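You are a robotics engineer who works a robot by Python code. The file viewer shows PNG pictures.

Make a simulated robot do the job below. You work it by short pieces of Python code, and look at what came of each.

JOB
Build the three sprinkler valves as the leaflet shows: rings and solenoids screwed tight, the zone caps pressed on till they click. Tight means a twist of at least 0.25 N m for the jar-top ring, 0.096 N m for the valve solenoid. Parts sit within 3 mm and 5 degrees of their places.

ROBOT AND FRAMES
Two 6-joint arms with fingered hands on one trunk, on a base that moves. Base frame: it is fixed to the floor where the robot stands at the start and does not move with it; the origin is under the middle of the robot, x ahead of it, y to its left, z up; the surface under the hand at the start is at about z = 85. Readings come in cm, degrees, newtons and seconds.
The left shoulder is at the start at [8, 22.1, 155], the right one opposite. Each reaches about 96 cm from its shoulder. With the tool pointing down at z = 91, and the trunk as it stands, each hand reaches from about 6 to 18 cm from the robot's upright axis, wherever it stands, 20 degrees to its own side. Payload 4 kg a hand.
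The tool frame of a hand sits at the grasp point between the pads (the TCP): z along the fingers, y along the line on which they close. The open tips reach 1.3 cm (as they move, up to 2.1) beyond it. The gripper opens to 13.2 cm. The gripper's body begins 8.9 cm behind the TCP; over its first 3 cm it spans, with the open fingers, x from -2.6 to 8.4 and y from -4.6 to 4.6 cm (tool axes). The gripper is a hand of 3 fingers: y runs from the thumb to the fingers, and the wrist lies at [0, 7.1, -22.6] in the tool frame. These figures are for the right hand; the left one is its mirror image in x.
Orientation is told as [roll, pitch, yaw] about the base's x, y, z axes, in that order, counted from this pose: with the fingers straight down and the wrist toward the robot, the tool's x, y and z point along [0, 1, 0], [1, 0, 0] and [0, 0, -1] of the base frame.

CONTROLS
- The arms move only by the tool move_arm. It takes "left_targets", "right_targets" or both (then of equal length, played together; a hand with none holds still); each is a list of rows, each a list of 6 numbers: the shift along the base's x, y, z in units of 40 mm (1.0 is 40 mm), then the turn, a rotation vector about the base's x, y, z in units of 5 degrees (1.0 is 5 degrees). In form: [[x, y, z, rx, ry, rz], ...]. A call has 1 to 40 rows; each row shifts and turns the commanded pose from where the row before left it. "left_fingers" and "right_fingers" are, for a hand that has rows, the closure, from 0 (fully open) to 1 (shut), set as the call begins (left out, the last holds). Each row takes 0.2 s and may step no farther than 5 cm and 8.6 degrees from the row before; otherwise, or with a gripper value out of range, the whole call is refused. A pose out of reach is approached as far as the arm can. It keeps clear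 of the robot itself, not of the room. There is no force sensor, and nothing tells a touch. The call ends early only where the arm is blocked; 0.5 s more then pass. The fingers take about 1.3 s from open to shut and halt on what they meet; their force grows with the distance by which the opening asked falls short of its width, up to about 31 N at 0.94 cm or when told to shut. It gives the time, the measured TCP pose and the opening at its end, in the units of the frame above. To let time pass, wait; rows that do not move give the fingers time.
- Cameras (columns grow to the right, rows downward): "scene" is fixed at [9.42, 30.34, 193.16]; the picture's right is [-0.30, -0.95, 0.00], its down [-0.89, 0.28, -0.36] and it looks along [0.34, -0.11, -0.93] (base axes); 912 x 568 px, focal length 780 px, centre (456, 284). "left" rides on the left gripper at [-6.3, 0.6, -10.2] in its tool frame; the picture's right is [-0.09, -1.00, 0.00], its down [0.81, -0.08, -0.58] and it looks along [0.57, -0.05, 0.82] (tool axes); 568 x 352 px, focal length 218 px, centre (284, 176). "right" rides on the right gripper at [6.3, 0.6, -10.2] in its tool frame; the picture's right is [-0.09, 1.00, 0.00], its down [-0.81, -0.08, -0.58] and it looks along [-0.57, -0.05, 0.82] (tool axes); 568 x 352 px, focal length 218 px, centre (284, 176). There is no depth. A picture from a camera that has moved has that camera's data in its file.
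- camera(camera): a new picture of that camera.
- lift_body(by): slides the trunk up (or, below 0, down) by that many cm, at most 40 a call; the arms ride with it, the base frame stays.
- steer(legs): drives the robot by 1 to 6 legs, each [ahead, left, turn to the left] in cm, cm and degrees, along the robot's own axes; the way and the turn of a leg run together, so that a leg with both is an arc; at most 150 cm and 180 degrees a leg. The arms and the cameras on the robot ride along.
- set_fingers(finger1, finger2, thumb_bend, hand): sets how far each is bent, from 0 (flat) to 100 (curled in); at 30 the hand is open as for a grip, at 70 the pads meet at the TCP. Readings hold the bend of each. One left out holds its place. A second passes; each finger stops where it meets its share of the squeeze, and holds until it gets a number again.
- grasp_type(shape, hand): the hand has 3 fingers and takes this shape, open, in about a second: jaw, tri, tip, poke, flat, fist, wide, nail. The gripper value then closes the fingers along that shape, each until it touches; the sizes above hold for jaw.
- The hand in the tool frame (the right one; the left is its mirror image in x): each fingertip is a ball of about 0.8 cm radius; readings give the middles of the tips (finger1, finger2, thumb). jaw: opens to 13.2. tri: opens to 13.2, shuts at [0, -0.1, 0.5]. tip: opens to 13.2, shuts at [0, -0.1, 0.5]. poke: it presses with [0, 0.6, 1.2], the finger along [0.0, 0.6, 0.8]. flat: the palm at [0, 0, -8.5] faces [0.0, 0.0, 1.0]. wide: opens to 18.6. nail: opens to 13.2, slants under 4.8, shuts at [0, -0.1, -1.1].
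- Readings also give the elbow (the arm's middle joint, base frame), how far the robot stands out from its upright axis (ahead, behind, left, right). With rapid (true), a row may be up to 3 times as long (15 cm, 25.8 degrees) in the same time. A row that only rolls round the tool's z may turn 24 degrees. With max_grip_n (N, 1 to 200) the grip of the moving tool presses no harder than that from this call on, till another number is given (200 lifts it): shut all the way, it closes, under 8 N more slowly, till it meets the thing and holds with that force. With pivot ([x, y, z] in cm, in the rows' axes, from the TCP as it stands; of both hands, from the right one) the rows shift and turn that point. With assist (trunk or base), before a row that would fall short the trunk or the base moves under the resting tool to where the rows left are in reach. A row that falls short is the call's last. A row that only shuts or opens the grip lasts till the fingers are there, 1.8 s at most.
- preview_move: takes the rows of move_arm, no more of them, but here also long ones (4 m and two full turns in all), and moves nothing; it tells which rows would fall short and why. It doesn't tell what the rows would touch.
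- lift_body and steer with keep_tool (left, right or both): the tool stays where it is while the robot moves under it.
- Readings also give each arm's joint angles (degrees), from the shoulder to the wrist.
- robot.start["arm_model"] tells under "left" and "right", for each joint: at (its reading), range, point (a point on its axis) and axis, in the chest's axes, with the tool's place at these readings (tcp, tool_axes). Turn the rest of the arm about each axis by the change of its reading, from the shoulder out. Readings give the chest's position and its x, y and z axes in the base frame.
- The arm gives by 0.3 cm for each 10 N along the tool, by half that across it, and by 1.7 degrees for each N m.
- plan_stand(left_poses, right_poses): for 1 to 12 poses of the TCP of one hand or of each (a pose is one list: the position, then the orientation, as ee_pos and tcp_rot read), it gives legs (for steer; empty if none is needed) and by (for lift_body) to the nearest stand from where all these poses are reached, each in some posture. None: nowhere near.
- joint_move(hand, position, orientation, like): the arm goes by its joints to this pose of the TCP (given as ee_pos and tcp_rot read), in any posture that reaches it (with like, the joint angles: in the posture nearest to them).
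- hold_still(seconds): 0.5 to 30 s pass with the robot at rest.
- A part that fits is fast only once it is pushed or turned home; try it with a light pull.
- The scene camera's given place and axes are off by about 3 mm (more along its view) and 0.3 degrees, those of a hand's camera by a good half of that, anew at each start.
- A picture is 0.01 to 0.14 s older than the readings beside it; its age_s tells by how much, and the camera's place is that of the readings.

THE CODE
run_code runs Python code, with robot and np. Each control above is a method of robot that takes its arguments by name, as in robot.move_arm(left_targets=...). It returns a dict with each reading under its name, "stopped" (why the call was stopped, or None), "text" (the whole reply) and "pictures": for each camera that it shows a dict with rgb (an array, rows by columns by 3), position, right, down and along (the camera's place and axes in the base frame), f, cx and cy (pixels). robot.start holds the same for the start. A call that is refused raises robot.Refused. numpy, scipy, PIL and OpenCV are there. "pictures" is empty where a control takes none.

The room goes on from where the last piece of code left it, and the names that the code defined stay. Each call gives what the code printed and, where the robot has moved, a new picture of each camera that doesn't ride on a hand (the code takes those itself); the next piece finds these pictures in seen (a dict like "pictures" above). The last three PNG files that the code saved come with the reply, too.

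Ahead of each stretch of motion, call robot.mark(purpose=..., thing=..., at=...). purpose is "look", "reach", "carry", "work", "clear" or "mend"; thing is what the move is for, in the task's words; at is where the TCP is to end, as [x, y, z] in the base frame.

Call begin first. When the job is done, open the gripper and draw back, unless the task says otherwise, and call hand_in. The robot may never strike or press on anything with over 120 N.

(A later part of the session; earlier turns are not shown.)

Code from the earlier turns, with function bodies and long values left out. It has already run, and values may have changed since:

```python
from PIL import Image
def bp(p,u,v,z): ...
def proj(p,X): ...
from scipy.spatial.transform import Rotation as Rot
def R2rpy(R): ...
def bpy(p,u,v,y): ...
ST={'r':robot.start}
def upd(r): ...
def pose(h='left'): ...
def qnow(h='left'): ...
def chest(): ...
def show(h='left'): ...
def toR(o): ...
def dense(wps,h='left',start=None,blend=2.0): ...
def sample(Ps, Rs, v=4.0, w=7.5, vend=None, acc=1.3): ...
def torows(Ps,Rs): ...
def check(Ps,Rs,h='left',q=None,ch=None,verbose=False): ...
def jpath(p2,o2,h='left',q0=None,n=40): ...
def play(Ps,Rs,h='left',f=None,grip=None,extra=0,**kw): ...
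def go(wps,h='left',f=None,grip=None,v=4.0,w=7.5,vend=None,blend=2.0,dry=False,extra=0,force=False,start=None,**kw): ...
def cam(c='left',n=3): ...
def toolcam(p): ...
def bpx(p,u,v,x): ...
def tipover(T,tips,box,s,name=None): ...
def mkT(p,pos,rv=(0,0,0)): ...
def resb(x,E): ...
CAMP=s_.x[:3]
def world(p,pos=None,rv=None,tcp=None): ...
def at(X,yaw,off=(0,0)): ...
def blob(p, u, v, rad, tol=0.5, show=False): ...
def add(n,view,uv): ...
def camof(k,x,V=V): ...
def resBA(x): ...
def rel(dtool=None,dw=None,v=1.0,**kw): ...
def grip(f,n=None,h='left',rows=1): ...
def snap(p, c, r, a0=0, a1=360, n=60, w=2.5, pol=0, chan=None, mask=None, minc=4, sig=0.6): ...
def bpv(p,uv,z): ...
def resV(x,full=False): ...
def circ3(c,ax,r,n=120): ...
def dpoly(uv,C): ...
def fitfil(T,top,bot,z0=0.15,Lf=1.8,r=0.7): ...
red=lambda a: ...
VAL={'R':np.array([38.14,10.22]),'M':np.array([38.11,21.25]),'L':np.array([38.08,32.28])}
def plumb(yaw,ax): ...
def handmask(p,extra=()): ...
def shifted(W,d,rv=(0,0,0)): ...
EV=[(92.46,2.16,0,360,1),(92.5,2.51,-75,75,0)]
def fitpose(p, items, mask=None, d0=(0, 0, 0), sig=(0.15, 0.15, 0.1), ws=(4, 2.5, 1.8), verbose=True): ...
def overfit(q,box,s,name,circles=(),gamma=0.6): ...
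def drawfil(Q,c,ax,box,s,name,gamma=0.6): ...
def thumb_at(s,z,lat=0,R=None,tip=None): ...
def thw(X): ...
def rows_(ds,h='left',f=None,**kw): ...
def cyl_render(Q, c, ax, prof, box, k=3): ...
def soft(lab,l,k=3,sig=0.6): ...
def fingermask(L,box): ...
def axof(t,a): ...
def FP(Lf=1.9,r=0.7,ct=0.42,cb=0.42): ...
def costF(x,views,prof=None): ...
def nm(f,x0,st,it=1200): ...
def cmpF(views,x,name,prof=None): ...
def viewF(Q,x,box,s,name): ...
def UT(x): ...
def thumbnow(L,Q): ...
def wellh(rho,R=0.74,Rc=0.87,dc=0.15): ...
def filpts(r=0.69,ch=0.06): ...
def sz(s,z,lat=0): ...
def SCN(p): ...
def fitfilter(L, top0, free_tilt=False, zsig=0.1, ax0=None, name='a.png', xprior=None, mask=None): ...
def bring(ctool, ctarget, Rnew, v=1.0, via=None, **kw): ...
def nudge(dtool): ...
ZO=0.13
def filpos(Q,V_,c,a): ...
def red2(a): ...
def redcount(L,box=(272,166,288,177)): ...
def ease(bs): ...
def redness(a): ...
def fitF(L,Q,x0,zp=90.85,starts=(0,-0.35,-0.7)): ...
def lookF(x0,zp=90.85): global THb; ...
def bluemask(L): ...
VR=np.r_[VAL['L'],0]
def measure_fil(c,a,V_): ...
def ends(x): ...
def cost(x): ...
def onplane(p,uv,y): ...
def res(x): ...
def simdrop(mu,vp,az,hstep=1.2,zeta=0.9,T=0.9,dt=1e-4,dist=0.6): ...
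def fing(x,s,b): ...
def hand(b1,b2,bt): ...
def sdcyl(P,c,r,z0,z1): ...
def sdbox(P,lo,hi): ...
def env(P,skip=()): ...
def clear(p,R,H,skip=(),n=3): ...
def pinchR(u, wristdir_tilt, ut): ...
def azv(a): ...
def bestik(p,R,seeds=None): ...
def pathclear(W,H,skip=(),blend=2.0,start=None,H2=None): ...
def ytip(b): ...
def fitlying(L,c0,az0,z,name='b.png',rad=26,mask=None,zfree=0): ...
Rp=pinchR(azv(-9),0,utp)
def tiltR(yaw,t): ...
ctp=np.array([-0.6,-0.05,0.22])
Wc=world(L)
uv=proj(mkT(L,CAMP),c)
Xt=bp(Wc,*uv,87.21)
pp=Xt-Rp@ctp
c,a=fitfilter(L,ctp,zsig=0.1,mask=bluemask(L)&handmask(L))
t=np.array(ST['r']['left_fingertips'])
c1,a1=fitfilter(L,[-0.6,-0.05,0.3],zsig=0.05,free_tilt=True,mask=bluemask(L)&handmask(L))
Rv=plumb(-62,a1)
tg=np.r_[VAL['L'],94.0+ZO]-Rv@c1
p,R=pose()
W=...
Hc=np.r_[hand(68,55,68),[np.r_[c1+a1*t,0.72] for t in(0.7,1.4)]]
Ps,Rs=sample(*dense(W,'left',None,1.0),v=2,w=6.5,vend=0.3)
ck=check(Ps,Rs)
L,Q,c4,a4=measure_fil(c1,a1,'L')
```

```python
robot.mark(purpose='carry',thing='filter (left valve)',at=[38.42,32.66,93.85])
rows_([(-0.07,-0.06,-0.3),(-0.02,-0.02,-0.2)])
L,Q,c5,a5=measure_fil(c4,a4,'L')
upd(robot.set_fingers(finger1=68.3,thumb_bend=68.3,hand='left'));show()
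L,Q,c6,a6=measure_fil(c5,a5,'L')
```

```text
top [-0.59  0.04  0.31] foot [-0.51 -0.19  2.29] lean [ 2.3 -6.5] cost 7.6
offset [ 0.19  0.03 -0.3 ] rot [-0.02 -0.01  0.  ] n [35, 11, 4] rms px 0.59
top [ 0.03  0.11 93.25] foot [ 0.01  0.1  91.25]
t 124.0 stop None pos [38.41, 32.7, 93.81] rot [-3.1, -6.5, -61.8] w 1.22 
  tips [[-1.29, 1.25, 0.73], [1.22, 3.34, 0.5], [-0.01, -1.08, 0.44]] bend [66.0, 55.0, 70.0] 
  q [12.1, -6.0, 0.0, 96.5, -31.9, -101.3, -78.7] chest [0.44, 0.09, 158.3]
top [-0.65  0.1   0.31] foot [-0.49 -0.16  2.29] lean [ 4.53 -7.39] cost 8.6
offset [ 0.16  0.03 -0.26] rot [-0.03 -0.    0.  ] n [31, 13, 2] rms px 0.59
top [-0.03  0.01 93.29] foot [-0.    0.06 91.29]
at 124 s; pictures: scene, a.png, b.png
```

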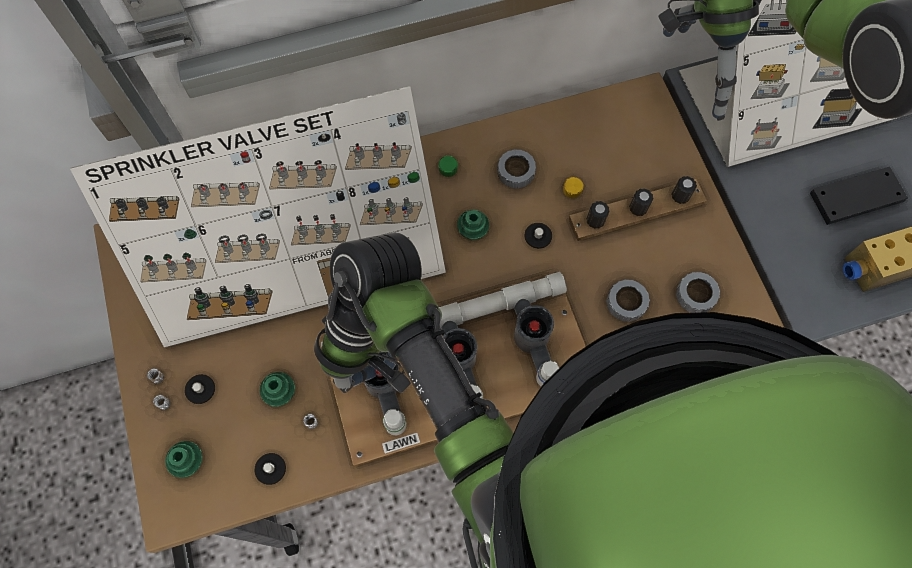

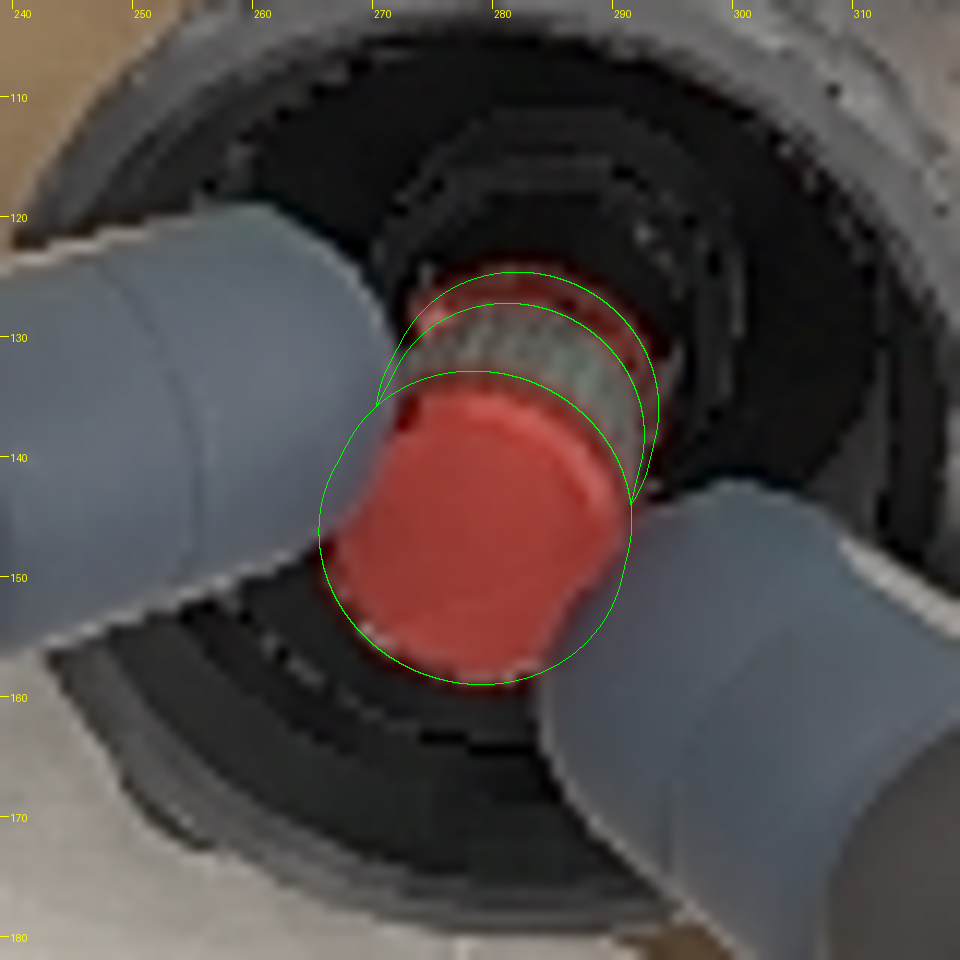

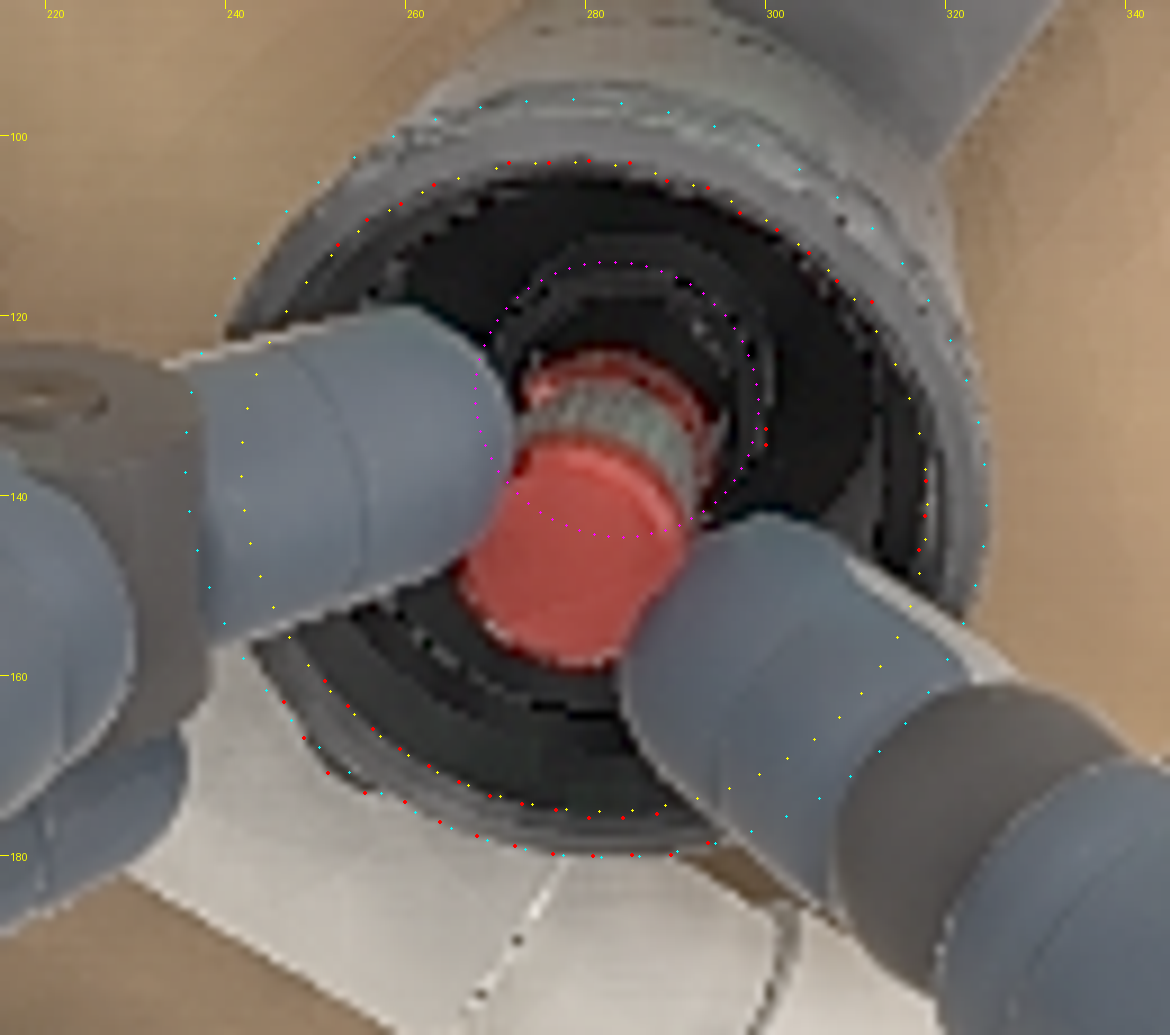

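```python
upd(robot.set_fingers(finger1=67.5,thumb_bend=66.0,hand='left'));show()
L=cam(n=4);Q=fitpose(L,[(VAL['L'],EV)],handmask(L))
viewF(Q,np.r_[VAL['L'],90.4,0,0],(235,90,335,190),9,'f.png')
```

```text
t 125.5 stop None pos [38.59, 32.42, 93.78] rot [-3.0, -6.6, -62.0] w 1.62 
  tips [[-1.25, 1.34, 0.5], [1.22, 3.34, 0.5], [-0.01, -1.62, 0.42]] bend [67.0, 55.0, 65.0] 
  q [12.0, -5.9, 0.0, 96.6, -31.9, -101.5, -78.7] chest [0.26, -0.18, 158.26]
offset [ 0.09  0.06 -0.13] rot [ 0.04 -0.01  0.  ] n [28, 10] rms px 0.53
at 125 s; pictures: scene, f.png
```

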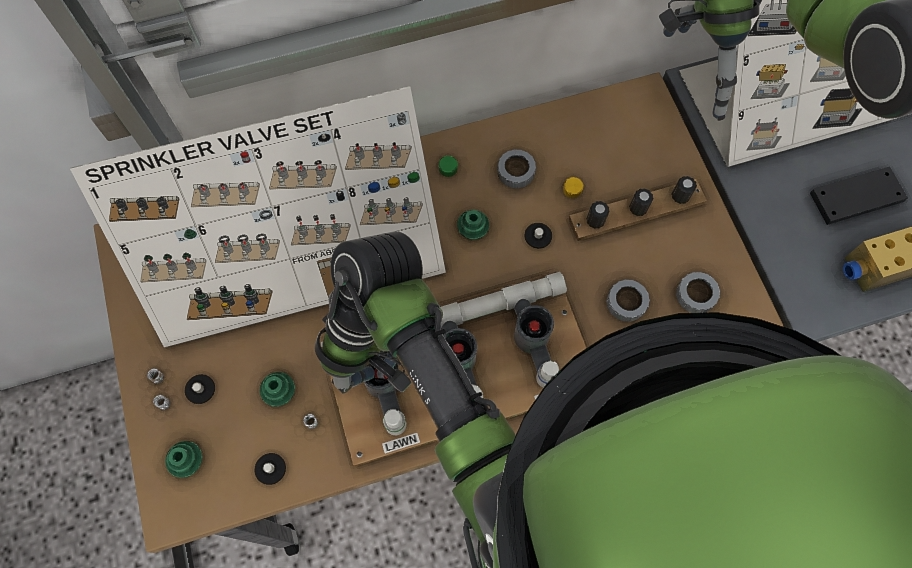

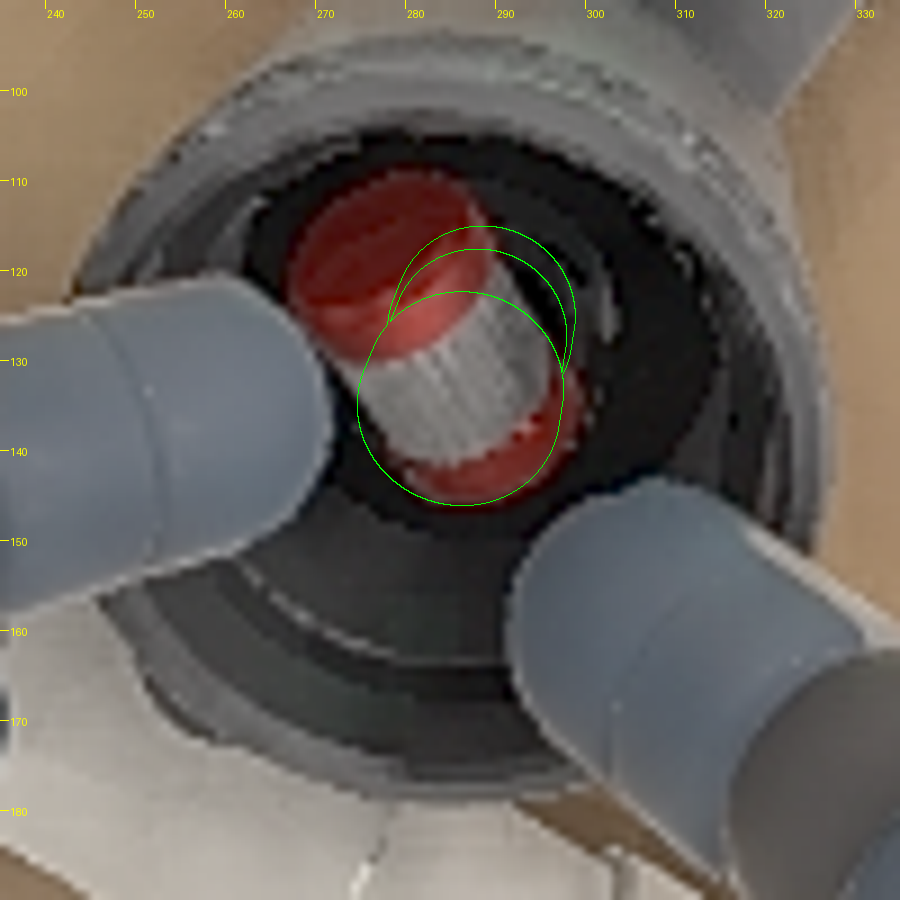

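```python
print(ST['r']['text'])
top=bp(Q,277,118,91.3)-VR;foot=bp(Q,290,138,90.6)-VR;print(top,foot)
az0=np.arctan2(*(top-foot)[[1,0]])
x=fitF(L,Q,np.r_[VR[:2]+(top+foot)[:2]/2,90.9,np.radians(70),az0],zp=90.9,starts=(0,-0.3,0.2))
xF=x
```

```text
time_s: 125.5
left_ee_pos: [38.59, 32.42, 93.78]
left_tcp_rot: [-3.0, -6.6, -62.0]
left_gripper_width: 1.62
left_shape: fingers
left_bend: [67.0, 55.0, 65.0]
left_fingertips: [[-1.25, 1.34, 0.5], [1.22, 3.34, 0.5], [-0.01, -1.62, 0.42]]
left_joint angles: [12.0, -5.9, 0.0, 96.6, -31.9, -101.5, -78.7]
left_elbow: [7.7, 22.4, 120.61]
right_ee_pos: [64.32, -22.43, 101.89]
right_tcp_rot: [0.0, 0.1, 0.1]
right_gripper_width: 13.19
right_shape: jaw
right_bend: [30.0, 30.0, 30.0]
right_fingertips: [[1.25, 7.44, 0.46], [-1.16, 7.38, 0.51], [-0.04, -7.48, 0.47]]
right_joint angles: [0.3, 49.2, 0.0, 26.8, -0.2, -116.0, -0.3]
right_elbow: [38.79, -22.22, 136.56]
trunk travel left (down, up): [-83.6, 0.4]
robot x, y, heading: [0.02, -0.51, 0.1]
stands out: [76.9, 29.0, 39.0, 29.4]
chest position: [0.26, -0.18, 158.26]
chest axes: [[1.0, -0.0001, -0.0028], [0.0001, 1.0, 0.0007], [0.0028, -0.0007, 1.0]]
[-0.57 -1.02 91.3 ] [ 0.28  0.41 90.6 ]
cost 11.5 centre [-0.14 -0.31 90.9 ] tilt,az [  66.36 -122.01]
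at 125 s; pictures: a.png
```

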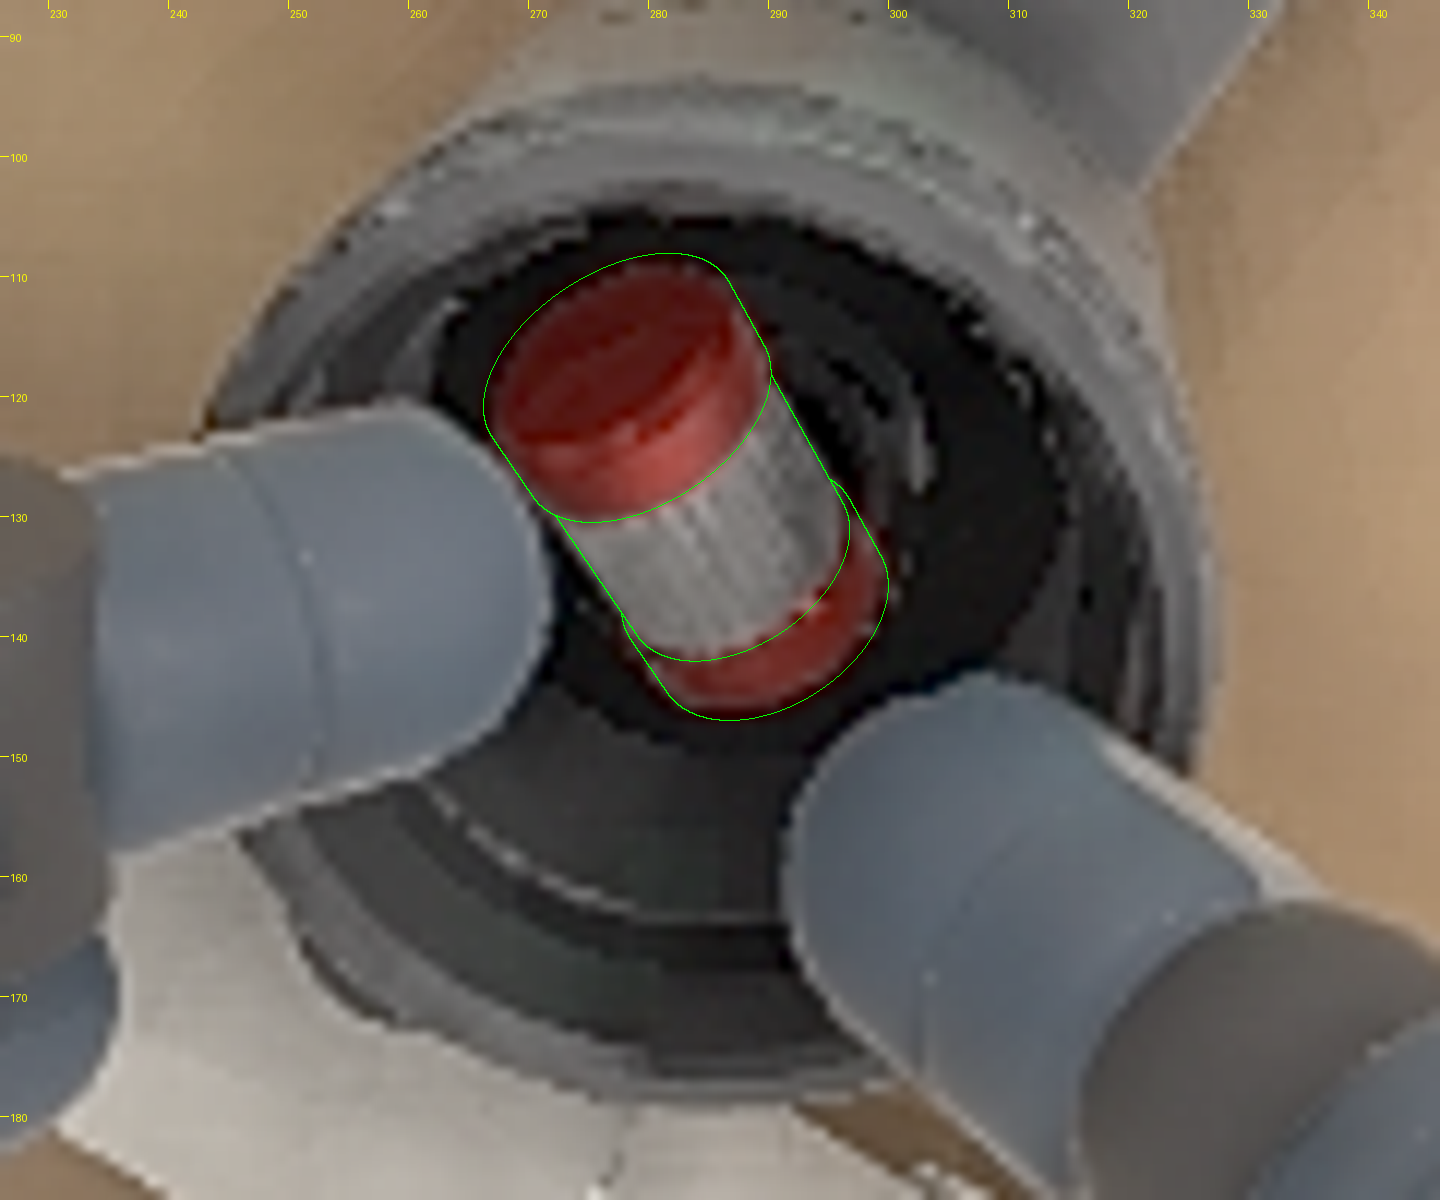

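```python
laz=np.degrees(xF[4]);sdir=azv(laz)
Rr1=plumb(laz,[0,np.tan(np.radians(7)),1]);print(R2rpy(Rr1))
FB=np.array([-1.2,4.43,0.56])
lat0=(xF[:3]-VR)@np.cross([0,0,1],sdir);print('lat',lat0)
ph=VR+sz(-0.9,94.3+ZO,0)-Rr1@FB;pl=VR+sz(-1.0,91.65+ZO,0)-Rr1@FB
Hs=hand(48,20,50)
print(clear(pl,Rr1,Hs[15:],n=3))
p,R=pose()
W=[(p+[0,0,1.9],R),(ph,Rr1)]
pathclear(W[1:],hand(67,55,65),start=W[0]);print(clear(ph,Rr1,Hs))
robot.mark(purpose='mend',thing='toppled filter (left valve)',at=list(pl.round(1)))
go(W,v=2.5,w=8.3,blend=0.8)
upd(robot.set_fingers(finger1=48,finger2=20,thumb_bend=50,hand='left'));show()
L=cam(n=4);Q=fitpose(L,[(VAL['L'],EV)],handmask(L))
FBm=np.array([-1.2,L['tips'][0][1],0.56]);ball=Q['tcp']+Q['R']@FBm-VR;print('ball',ball,'s',ball@sdir)
Image.fromarray(L['rgb']).resize((1420,880),Image.BICUBIC).save('l.png')
x=fitF(L,Q,xF,zp=90.9,starts=(0,))
```

```text
[   0.      7.   -122.01]
lat 0.04795006486375745
[(0.78, 'vL', 2), (2.39, 'pipe', 29), (3.1, 'vM', 14)]
closest ((0.97, 'vL', 28), array([41.8, 36. , 95.5]))
[(0.85, 'vL', 13), (3.25, 'vM', 29), (4.94, 'pipe', 44)]
t 129.4 stop None pos [41.73, 36.21, 95.62] rot [-0.3, 6.9, -121.7] w 7.14 
  tips [[-1.16, 4.3, 0.52], [1.18, 6.95, 0.27], [-0.01, -4.23, 0.39]] bend [49.0, 33.0, 50.0] 
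  q [11.5, -13.7, 0.0, 103.9, -38.0, -60.2, -122.8] chest [0.43, -0.07, 158.11]
offset [ 0.01  0.01 -0.16] rot [0.02 0.01 0.  ] n [27, 10] rms px 0.51
ball [ 0.42  1.   94.39] s -1.0734218686076524
cost 9.1 centre [-0.19 -0.28 90.92] tilt,az [  62.6 -122.9]
at 129 s; pictures: scene, l.png, a.png
```

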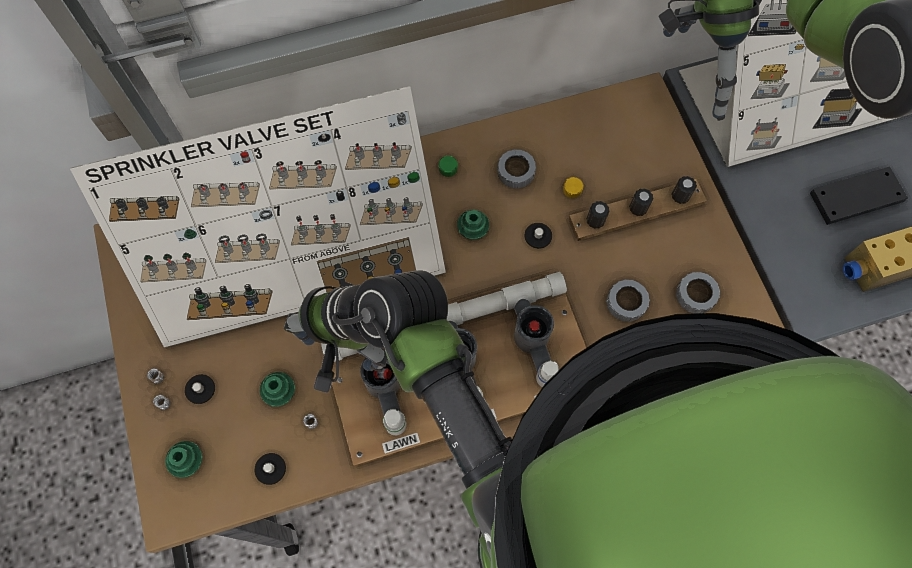

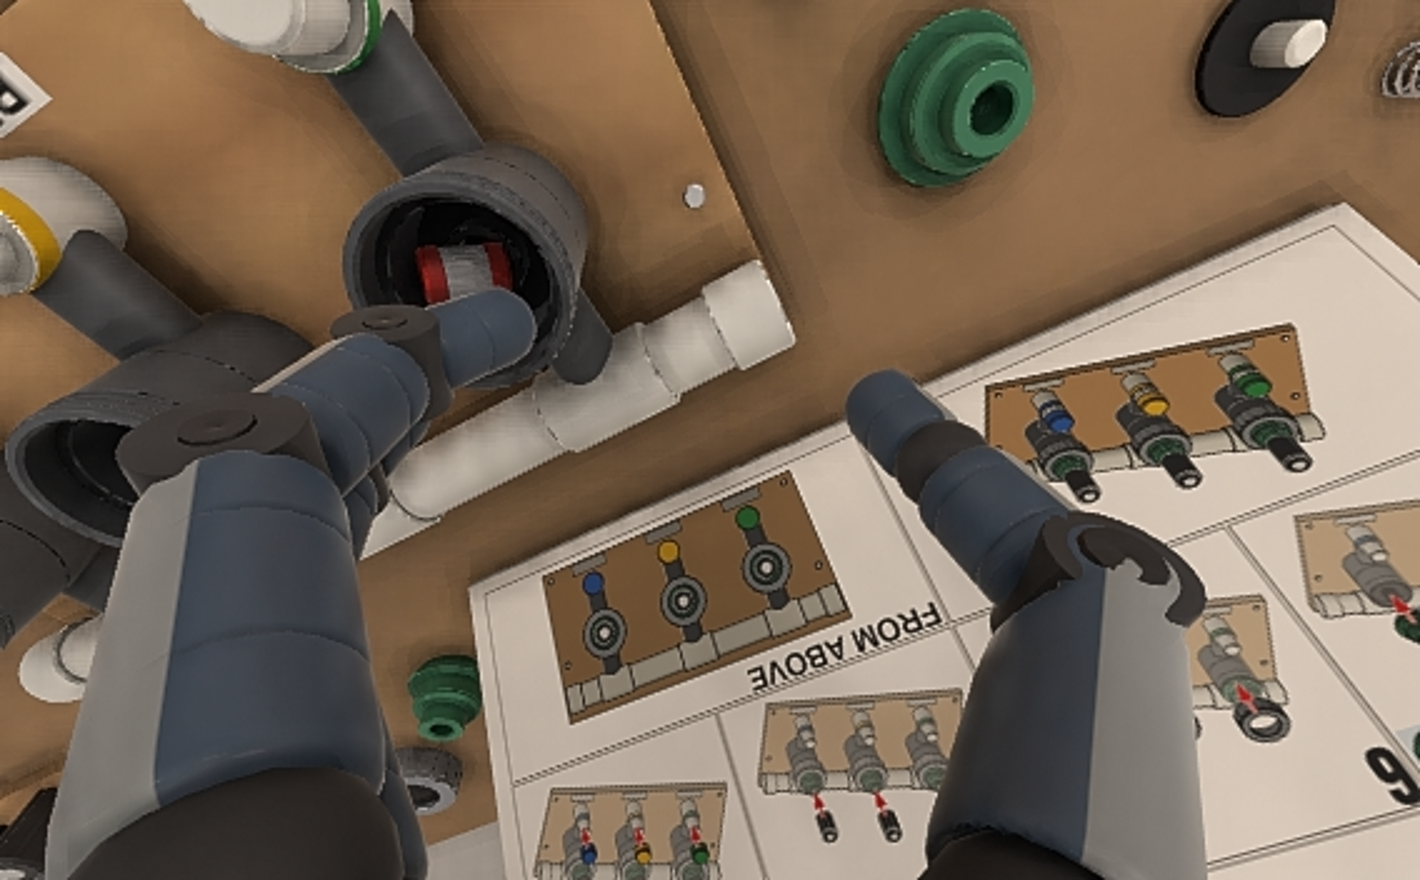

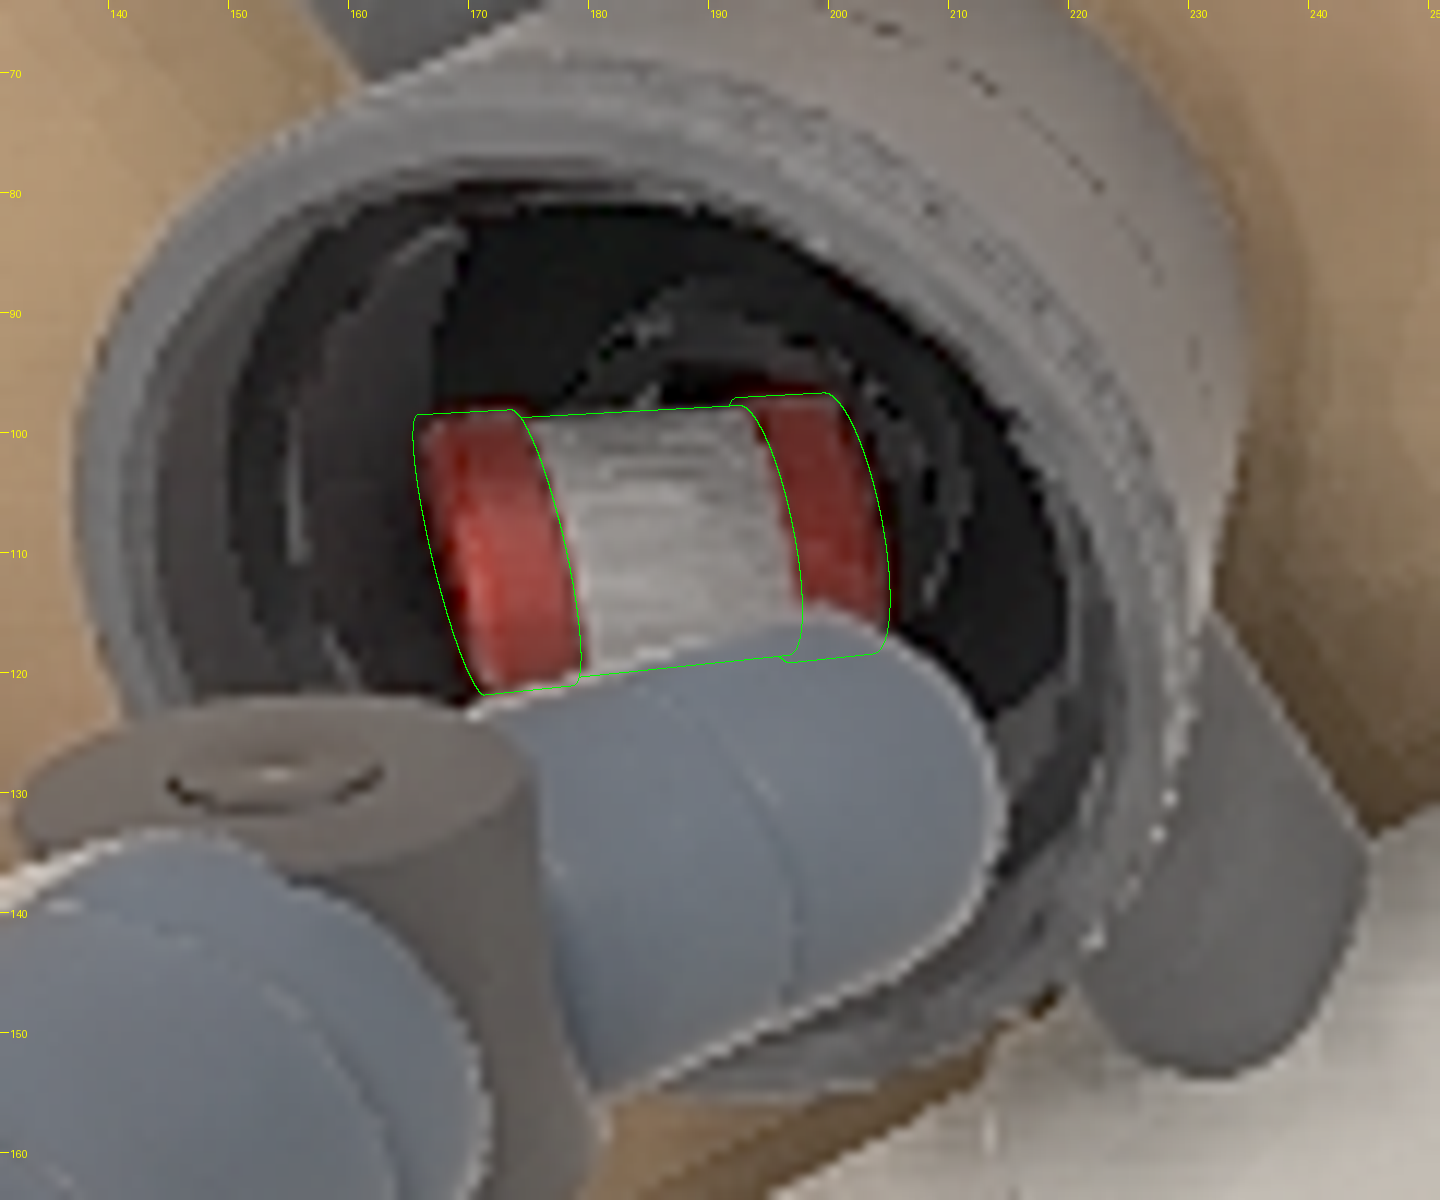

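```python
def ballnow(L,Q,i=0):
    t=L['tips'][i];b=Q['tcp']+Q['R']@np.array([-1.2,t[1],0.56 if t[1]<6 else 0.5])-VR
    print('ball s %.2f lat %.2f z %.2f'%(b@sdir,b@np.cross([0,0,1],sdir),b[2]),'tips',L['tips'].tolist());return b
d=sz(-1.0,91.68)-ball;d+=-0.08*sdir;print(d)
rows_([d*[0.3,0.3,0.12],d*[0.4,0.4,0.22],d*[0.3,0.3,0.22],d*[0,0,0.14],d*[0,0,0.1],d*[0,0,0.08],d*[0,0,0.07],d*[0,0,0.05]]);show()
L=cam(n=4);Q=fitpose(L,[(VAL['L'],EV)],handmask(L));ball=ballnow(L,Q)
x=fitF(L,Q,x,zp=90.9)
```

```text
[ 0.15 -0.08 -2.71]
t 131.5 stop None pos [41.94, 35.95, 92.8] rot [-0.2, 6.9, -121.8] w 7.15 
  tips [[-1.2, 4.39, 0.47], [1.12, 8.5, -0.03], [-0.01, -4.23, 0.39]] bend [48.0, 20.0, 50.0] 
  q [11.2, -12.8, 0.0, 98.5, -39.9, -56.8, -119.3] chest [0.43, -0.07, 158.11]
offset [-0.02  0.12 -0.16] rot [ 0.03 -0.02  0.  ] n [30, 10] rms px 0.66
ball s -0.97 lat 0.06 z 91.56 tips [[-1.2, 4.39, 0.47], [1.12, 8.5, -0.03], [-0.01, -4.23, 0.39]]
cost 5.2 centre [-0.22 -0.32 90.91] tilt,az [  55.03 -126.76]
at 132 s; pictures: scene, a.png
```

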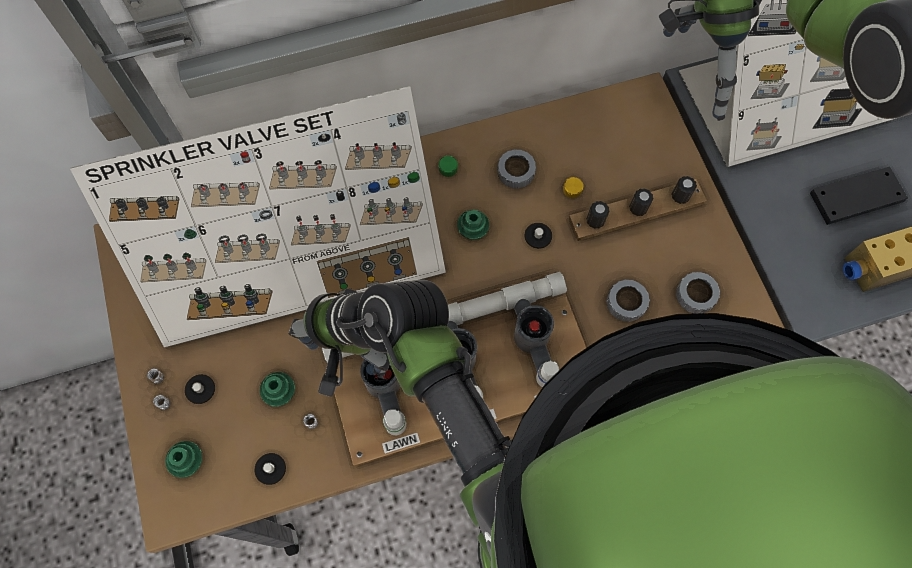

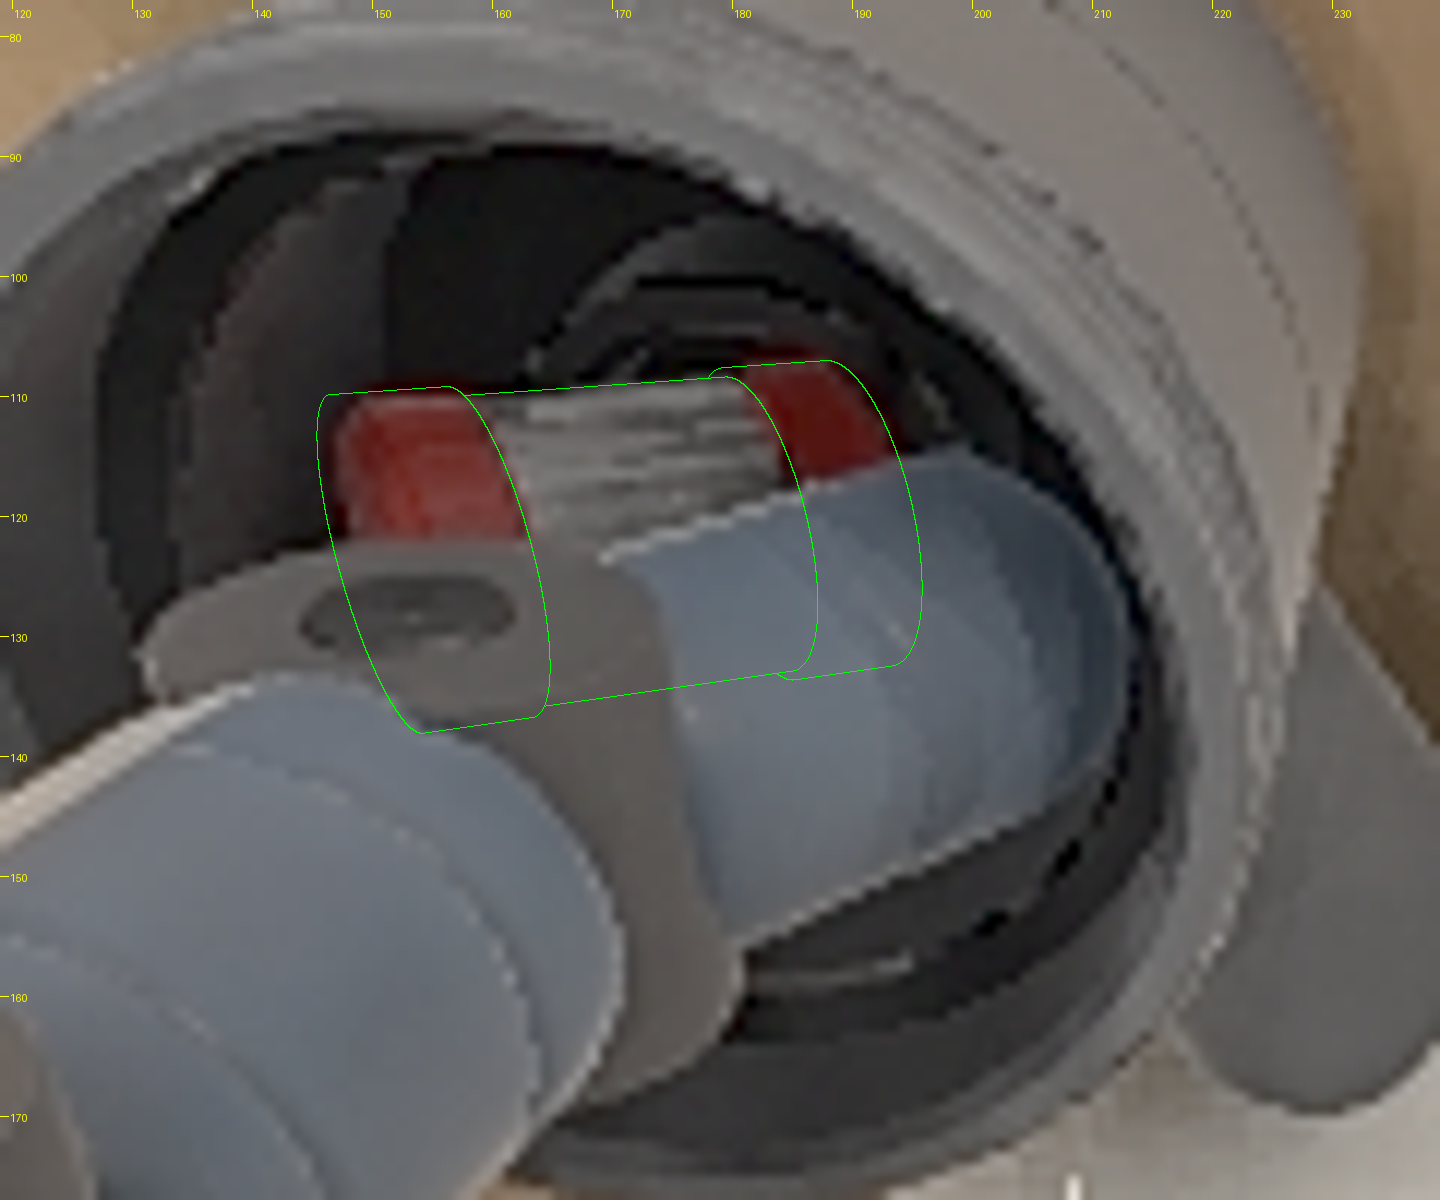

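```python
rows_([(0,0,-0.12),(0,0,-0.11)]);show()
L=cam(n=4);Q=fitpose(L,[(VAL['L'],EV)],handmask(L));ball=ballnow(L,Q)
x=fitF(L,Q,x,zp=90.88)
```

```text
t 132.3 stop None pos [41.97, 36.12, 92.66] rot [-0.3, 6.9, -121.7] w 7.16 
  tips [[-1.2, 4.39, 0.47], [1.12, 8.5, -0.03], [-0.01, -4.23, 0.39]] bend [48.0, 20.0, 50.0] 
  q [11.3, -12.8, 0.0, 98.1, -40.0, -56.6, -119.1] chest [0.43, -0.07, 158.11]
offset [-0.04  0.03 -0.13] rot [ 0.03  0.02 -0.  ] n [25, 10] rms px 0.49
ball s -1.02 lat 0.03 z 91.45 tips [[-1.2, 4.39, 0.47], [1.12, 8.5, -0.03], [-0.01, -4.23, 0.39]]
cost 4.7 centre [-0.2  -0.37 90.88] tilt,az [  43.19 -125.14]
at 132 s; pictures: scene, a.png
```

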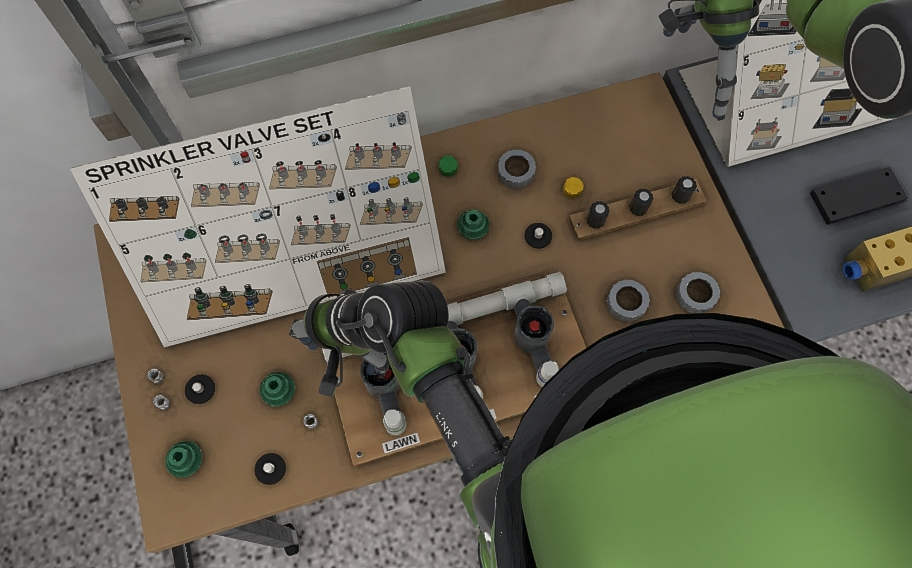

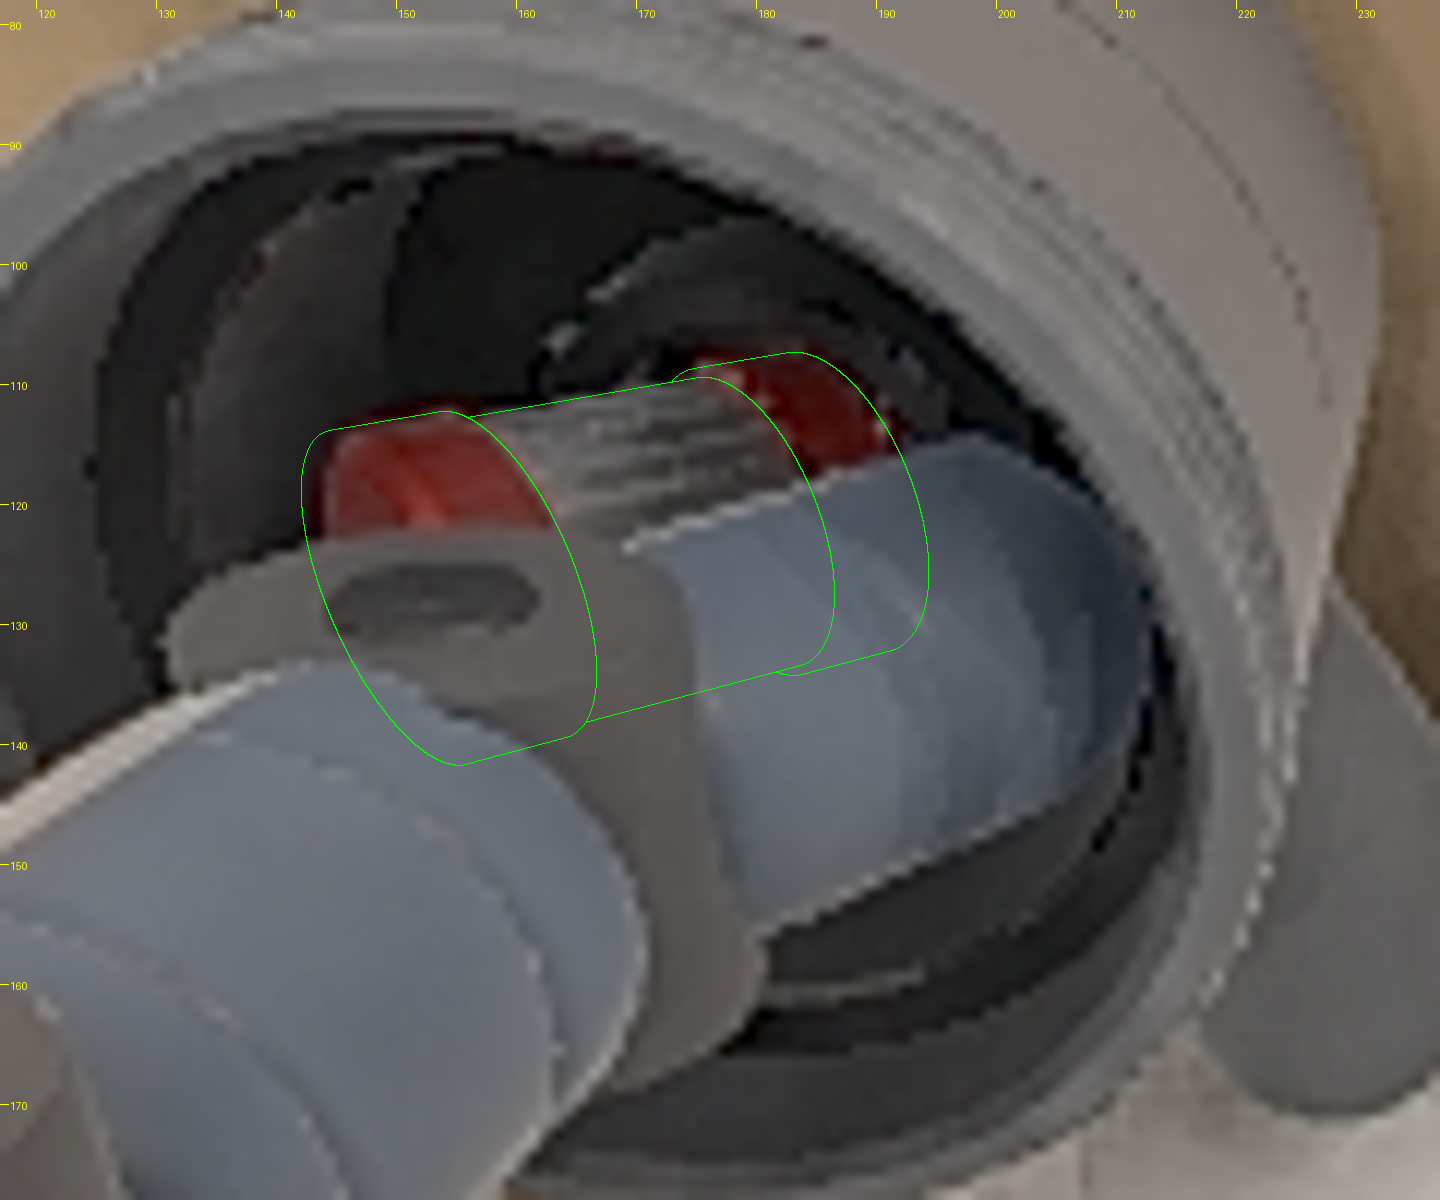

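```python
rows_([(0,0,-0.13)]);show()
L=cam(n=4);Q=fitpose(L,[(VAL['L'],EV)],handmask(L));ball=ballnow(L,Q)
x=fitF(L,Q,x,zp=90.85)
```

```text
t 132.8 stop None pos [42.0, 35.98, 92.49] rot [-0.3, 6.9, -121.7] w 7.15 
  tips [[-1.2, 4.39, 0.47], [1.12, 8.5, -0.03], [-0.01, -4.23, 0.39]] bend [48.0, 20.0, 50.0] 
  q [11.2, -12.8, 0.0, 97.9, -40.1, -56.4, -118.8] chest [0.43, -0.07, 158.11]
offset [-0.06  0.1  -0.16] rot [ 0.01  0.06 -0.  ] n [28, 10] rms px 0.49
ball s -0.97 lat 0.07 z 91.25 tips [[-1.2, 4.39, 0.47], [1.12, 8.5, -0.03], [-0.01, -4.23, 0.39]]
cost 3.5 centre [-0.12 -0.35 90.86] tilt,az [  38.17 -121.51]
at 133 s; pictures: scene, a.png
```

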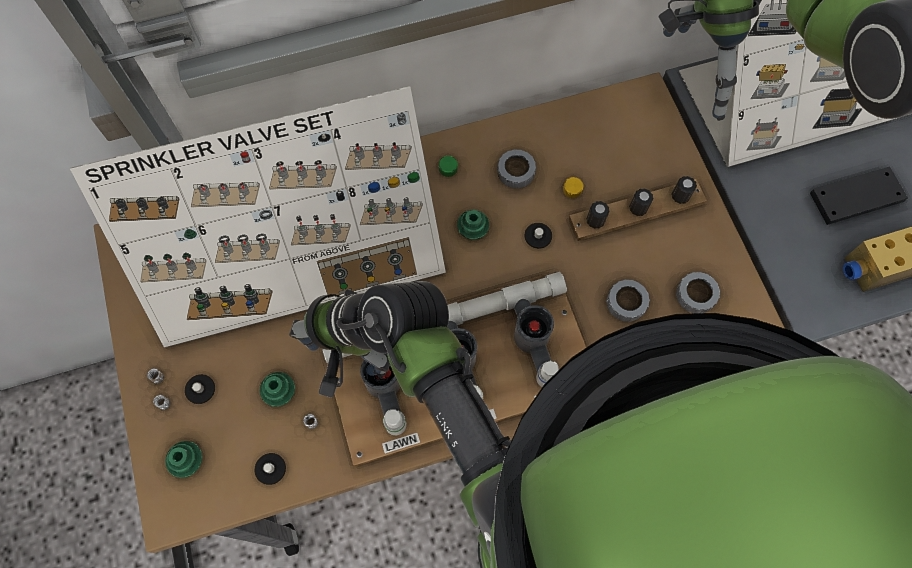

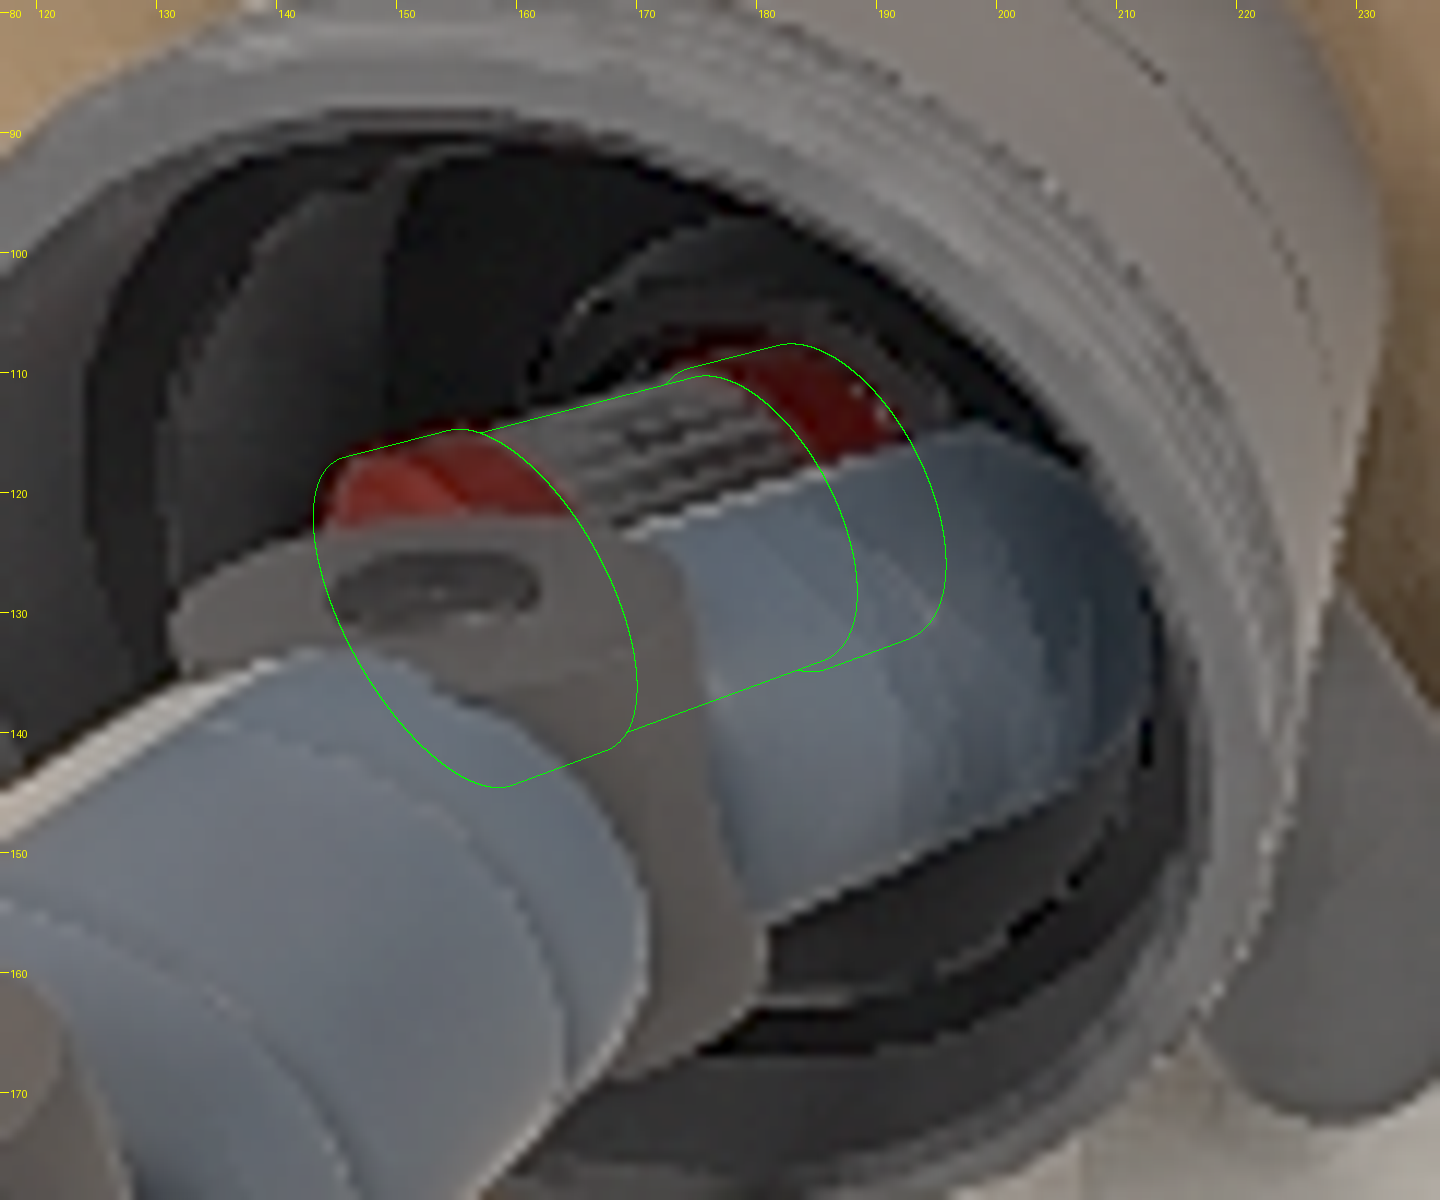

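```python
rows_([(0,0,z) for z in(0.06,0.08,0.1,0.16,0.3,0.7,0.9,0.6)]);show()
L=cam(n=4);Q=fitpose(L,[(VAL['L'],EV)],handmask(L));ball=ballnow(L,Q)
x=fitF(L,Q,x,zp=90.86,starts=(0,0.4,-0.5))
```

```text
t 135.0 stop None pos [41.86, 36.14, 95.43] rot [-0.2, 6.9, -121.8] w 7.19 
  tips [[-1.2, 4.39, 0.47], [1.12, 8.5, -0.03], [-0.01, -4.23, 0.39]] bend [48.0, 20.0, 50.0] 
  q [11.2, -13.4, 0.0, 103.3, -38.2, -60.1, -122.4] chest [0.43, -0.08, 158.11]
offset [ 0.06  0.03 -0.08] rot [ 0.03 -0.    0.01] n [28, 10] rms px 0.44
ball s -1.04 lat 0.01 z 94.27 tips [[-1.2, 4.39, 0.47], [1.12, 8.5, -0.03], [-0.01, -4.23, 0.39]]
cost 18.0 centre [-0.17 -0.3  90.93] tilt,az [  42.19 -119.72]
at 135 s; pictures: scene, a.png
```

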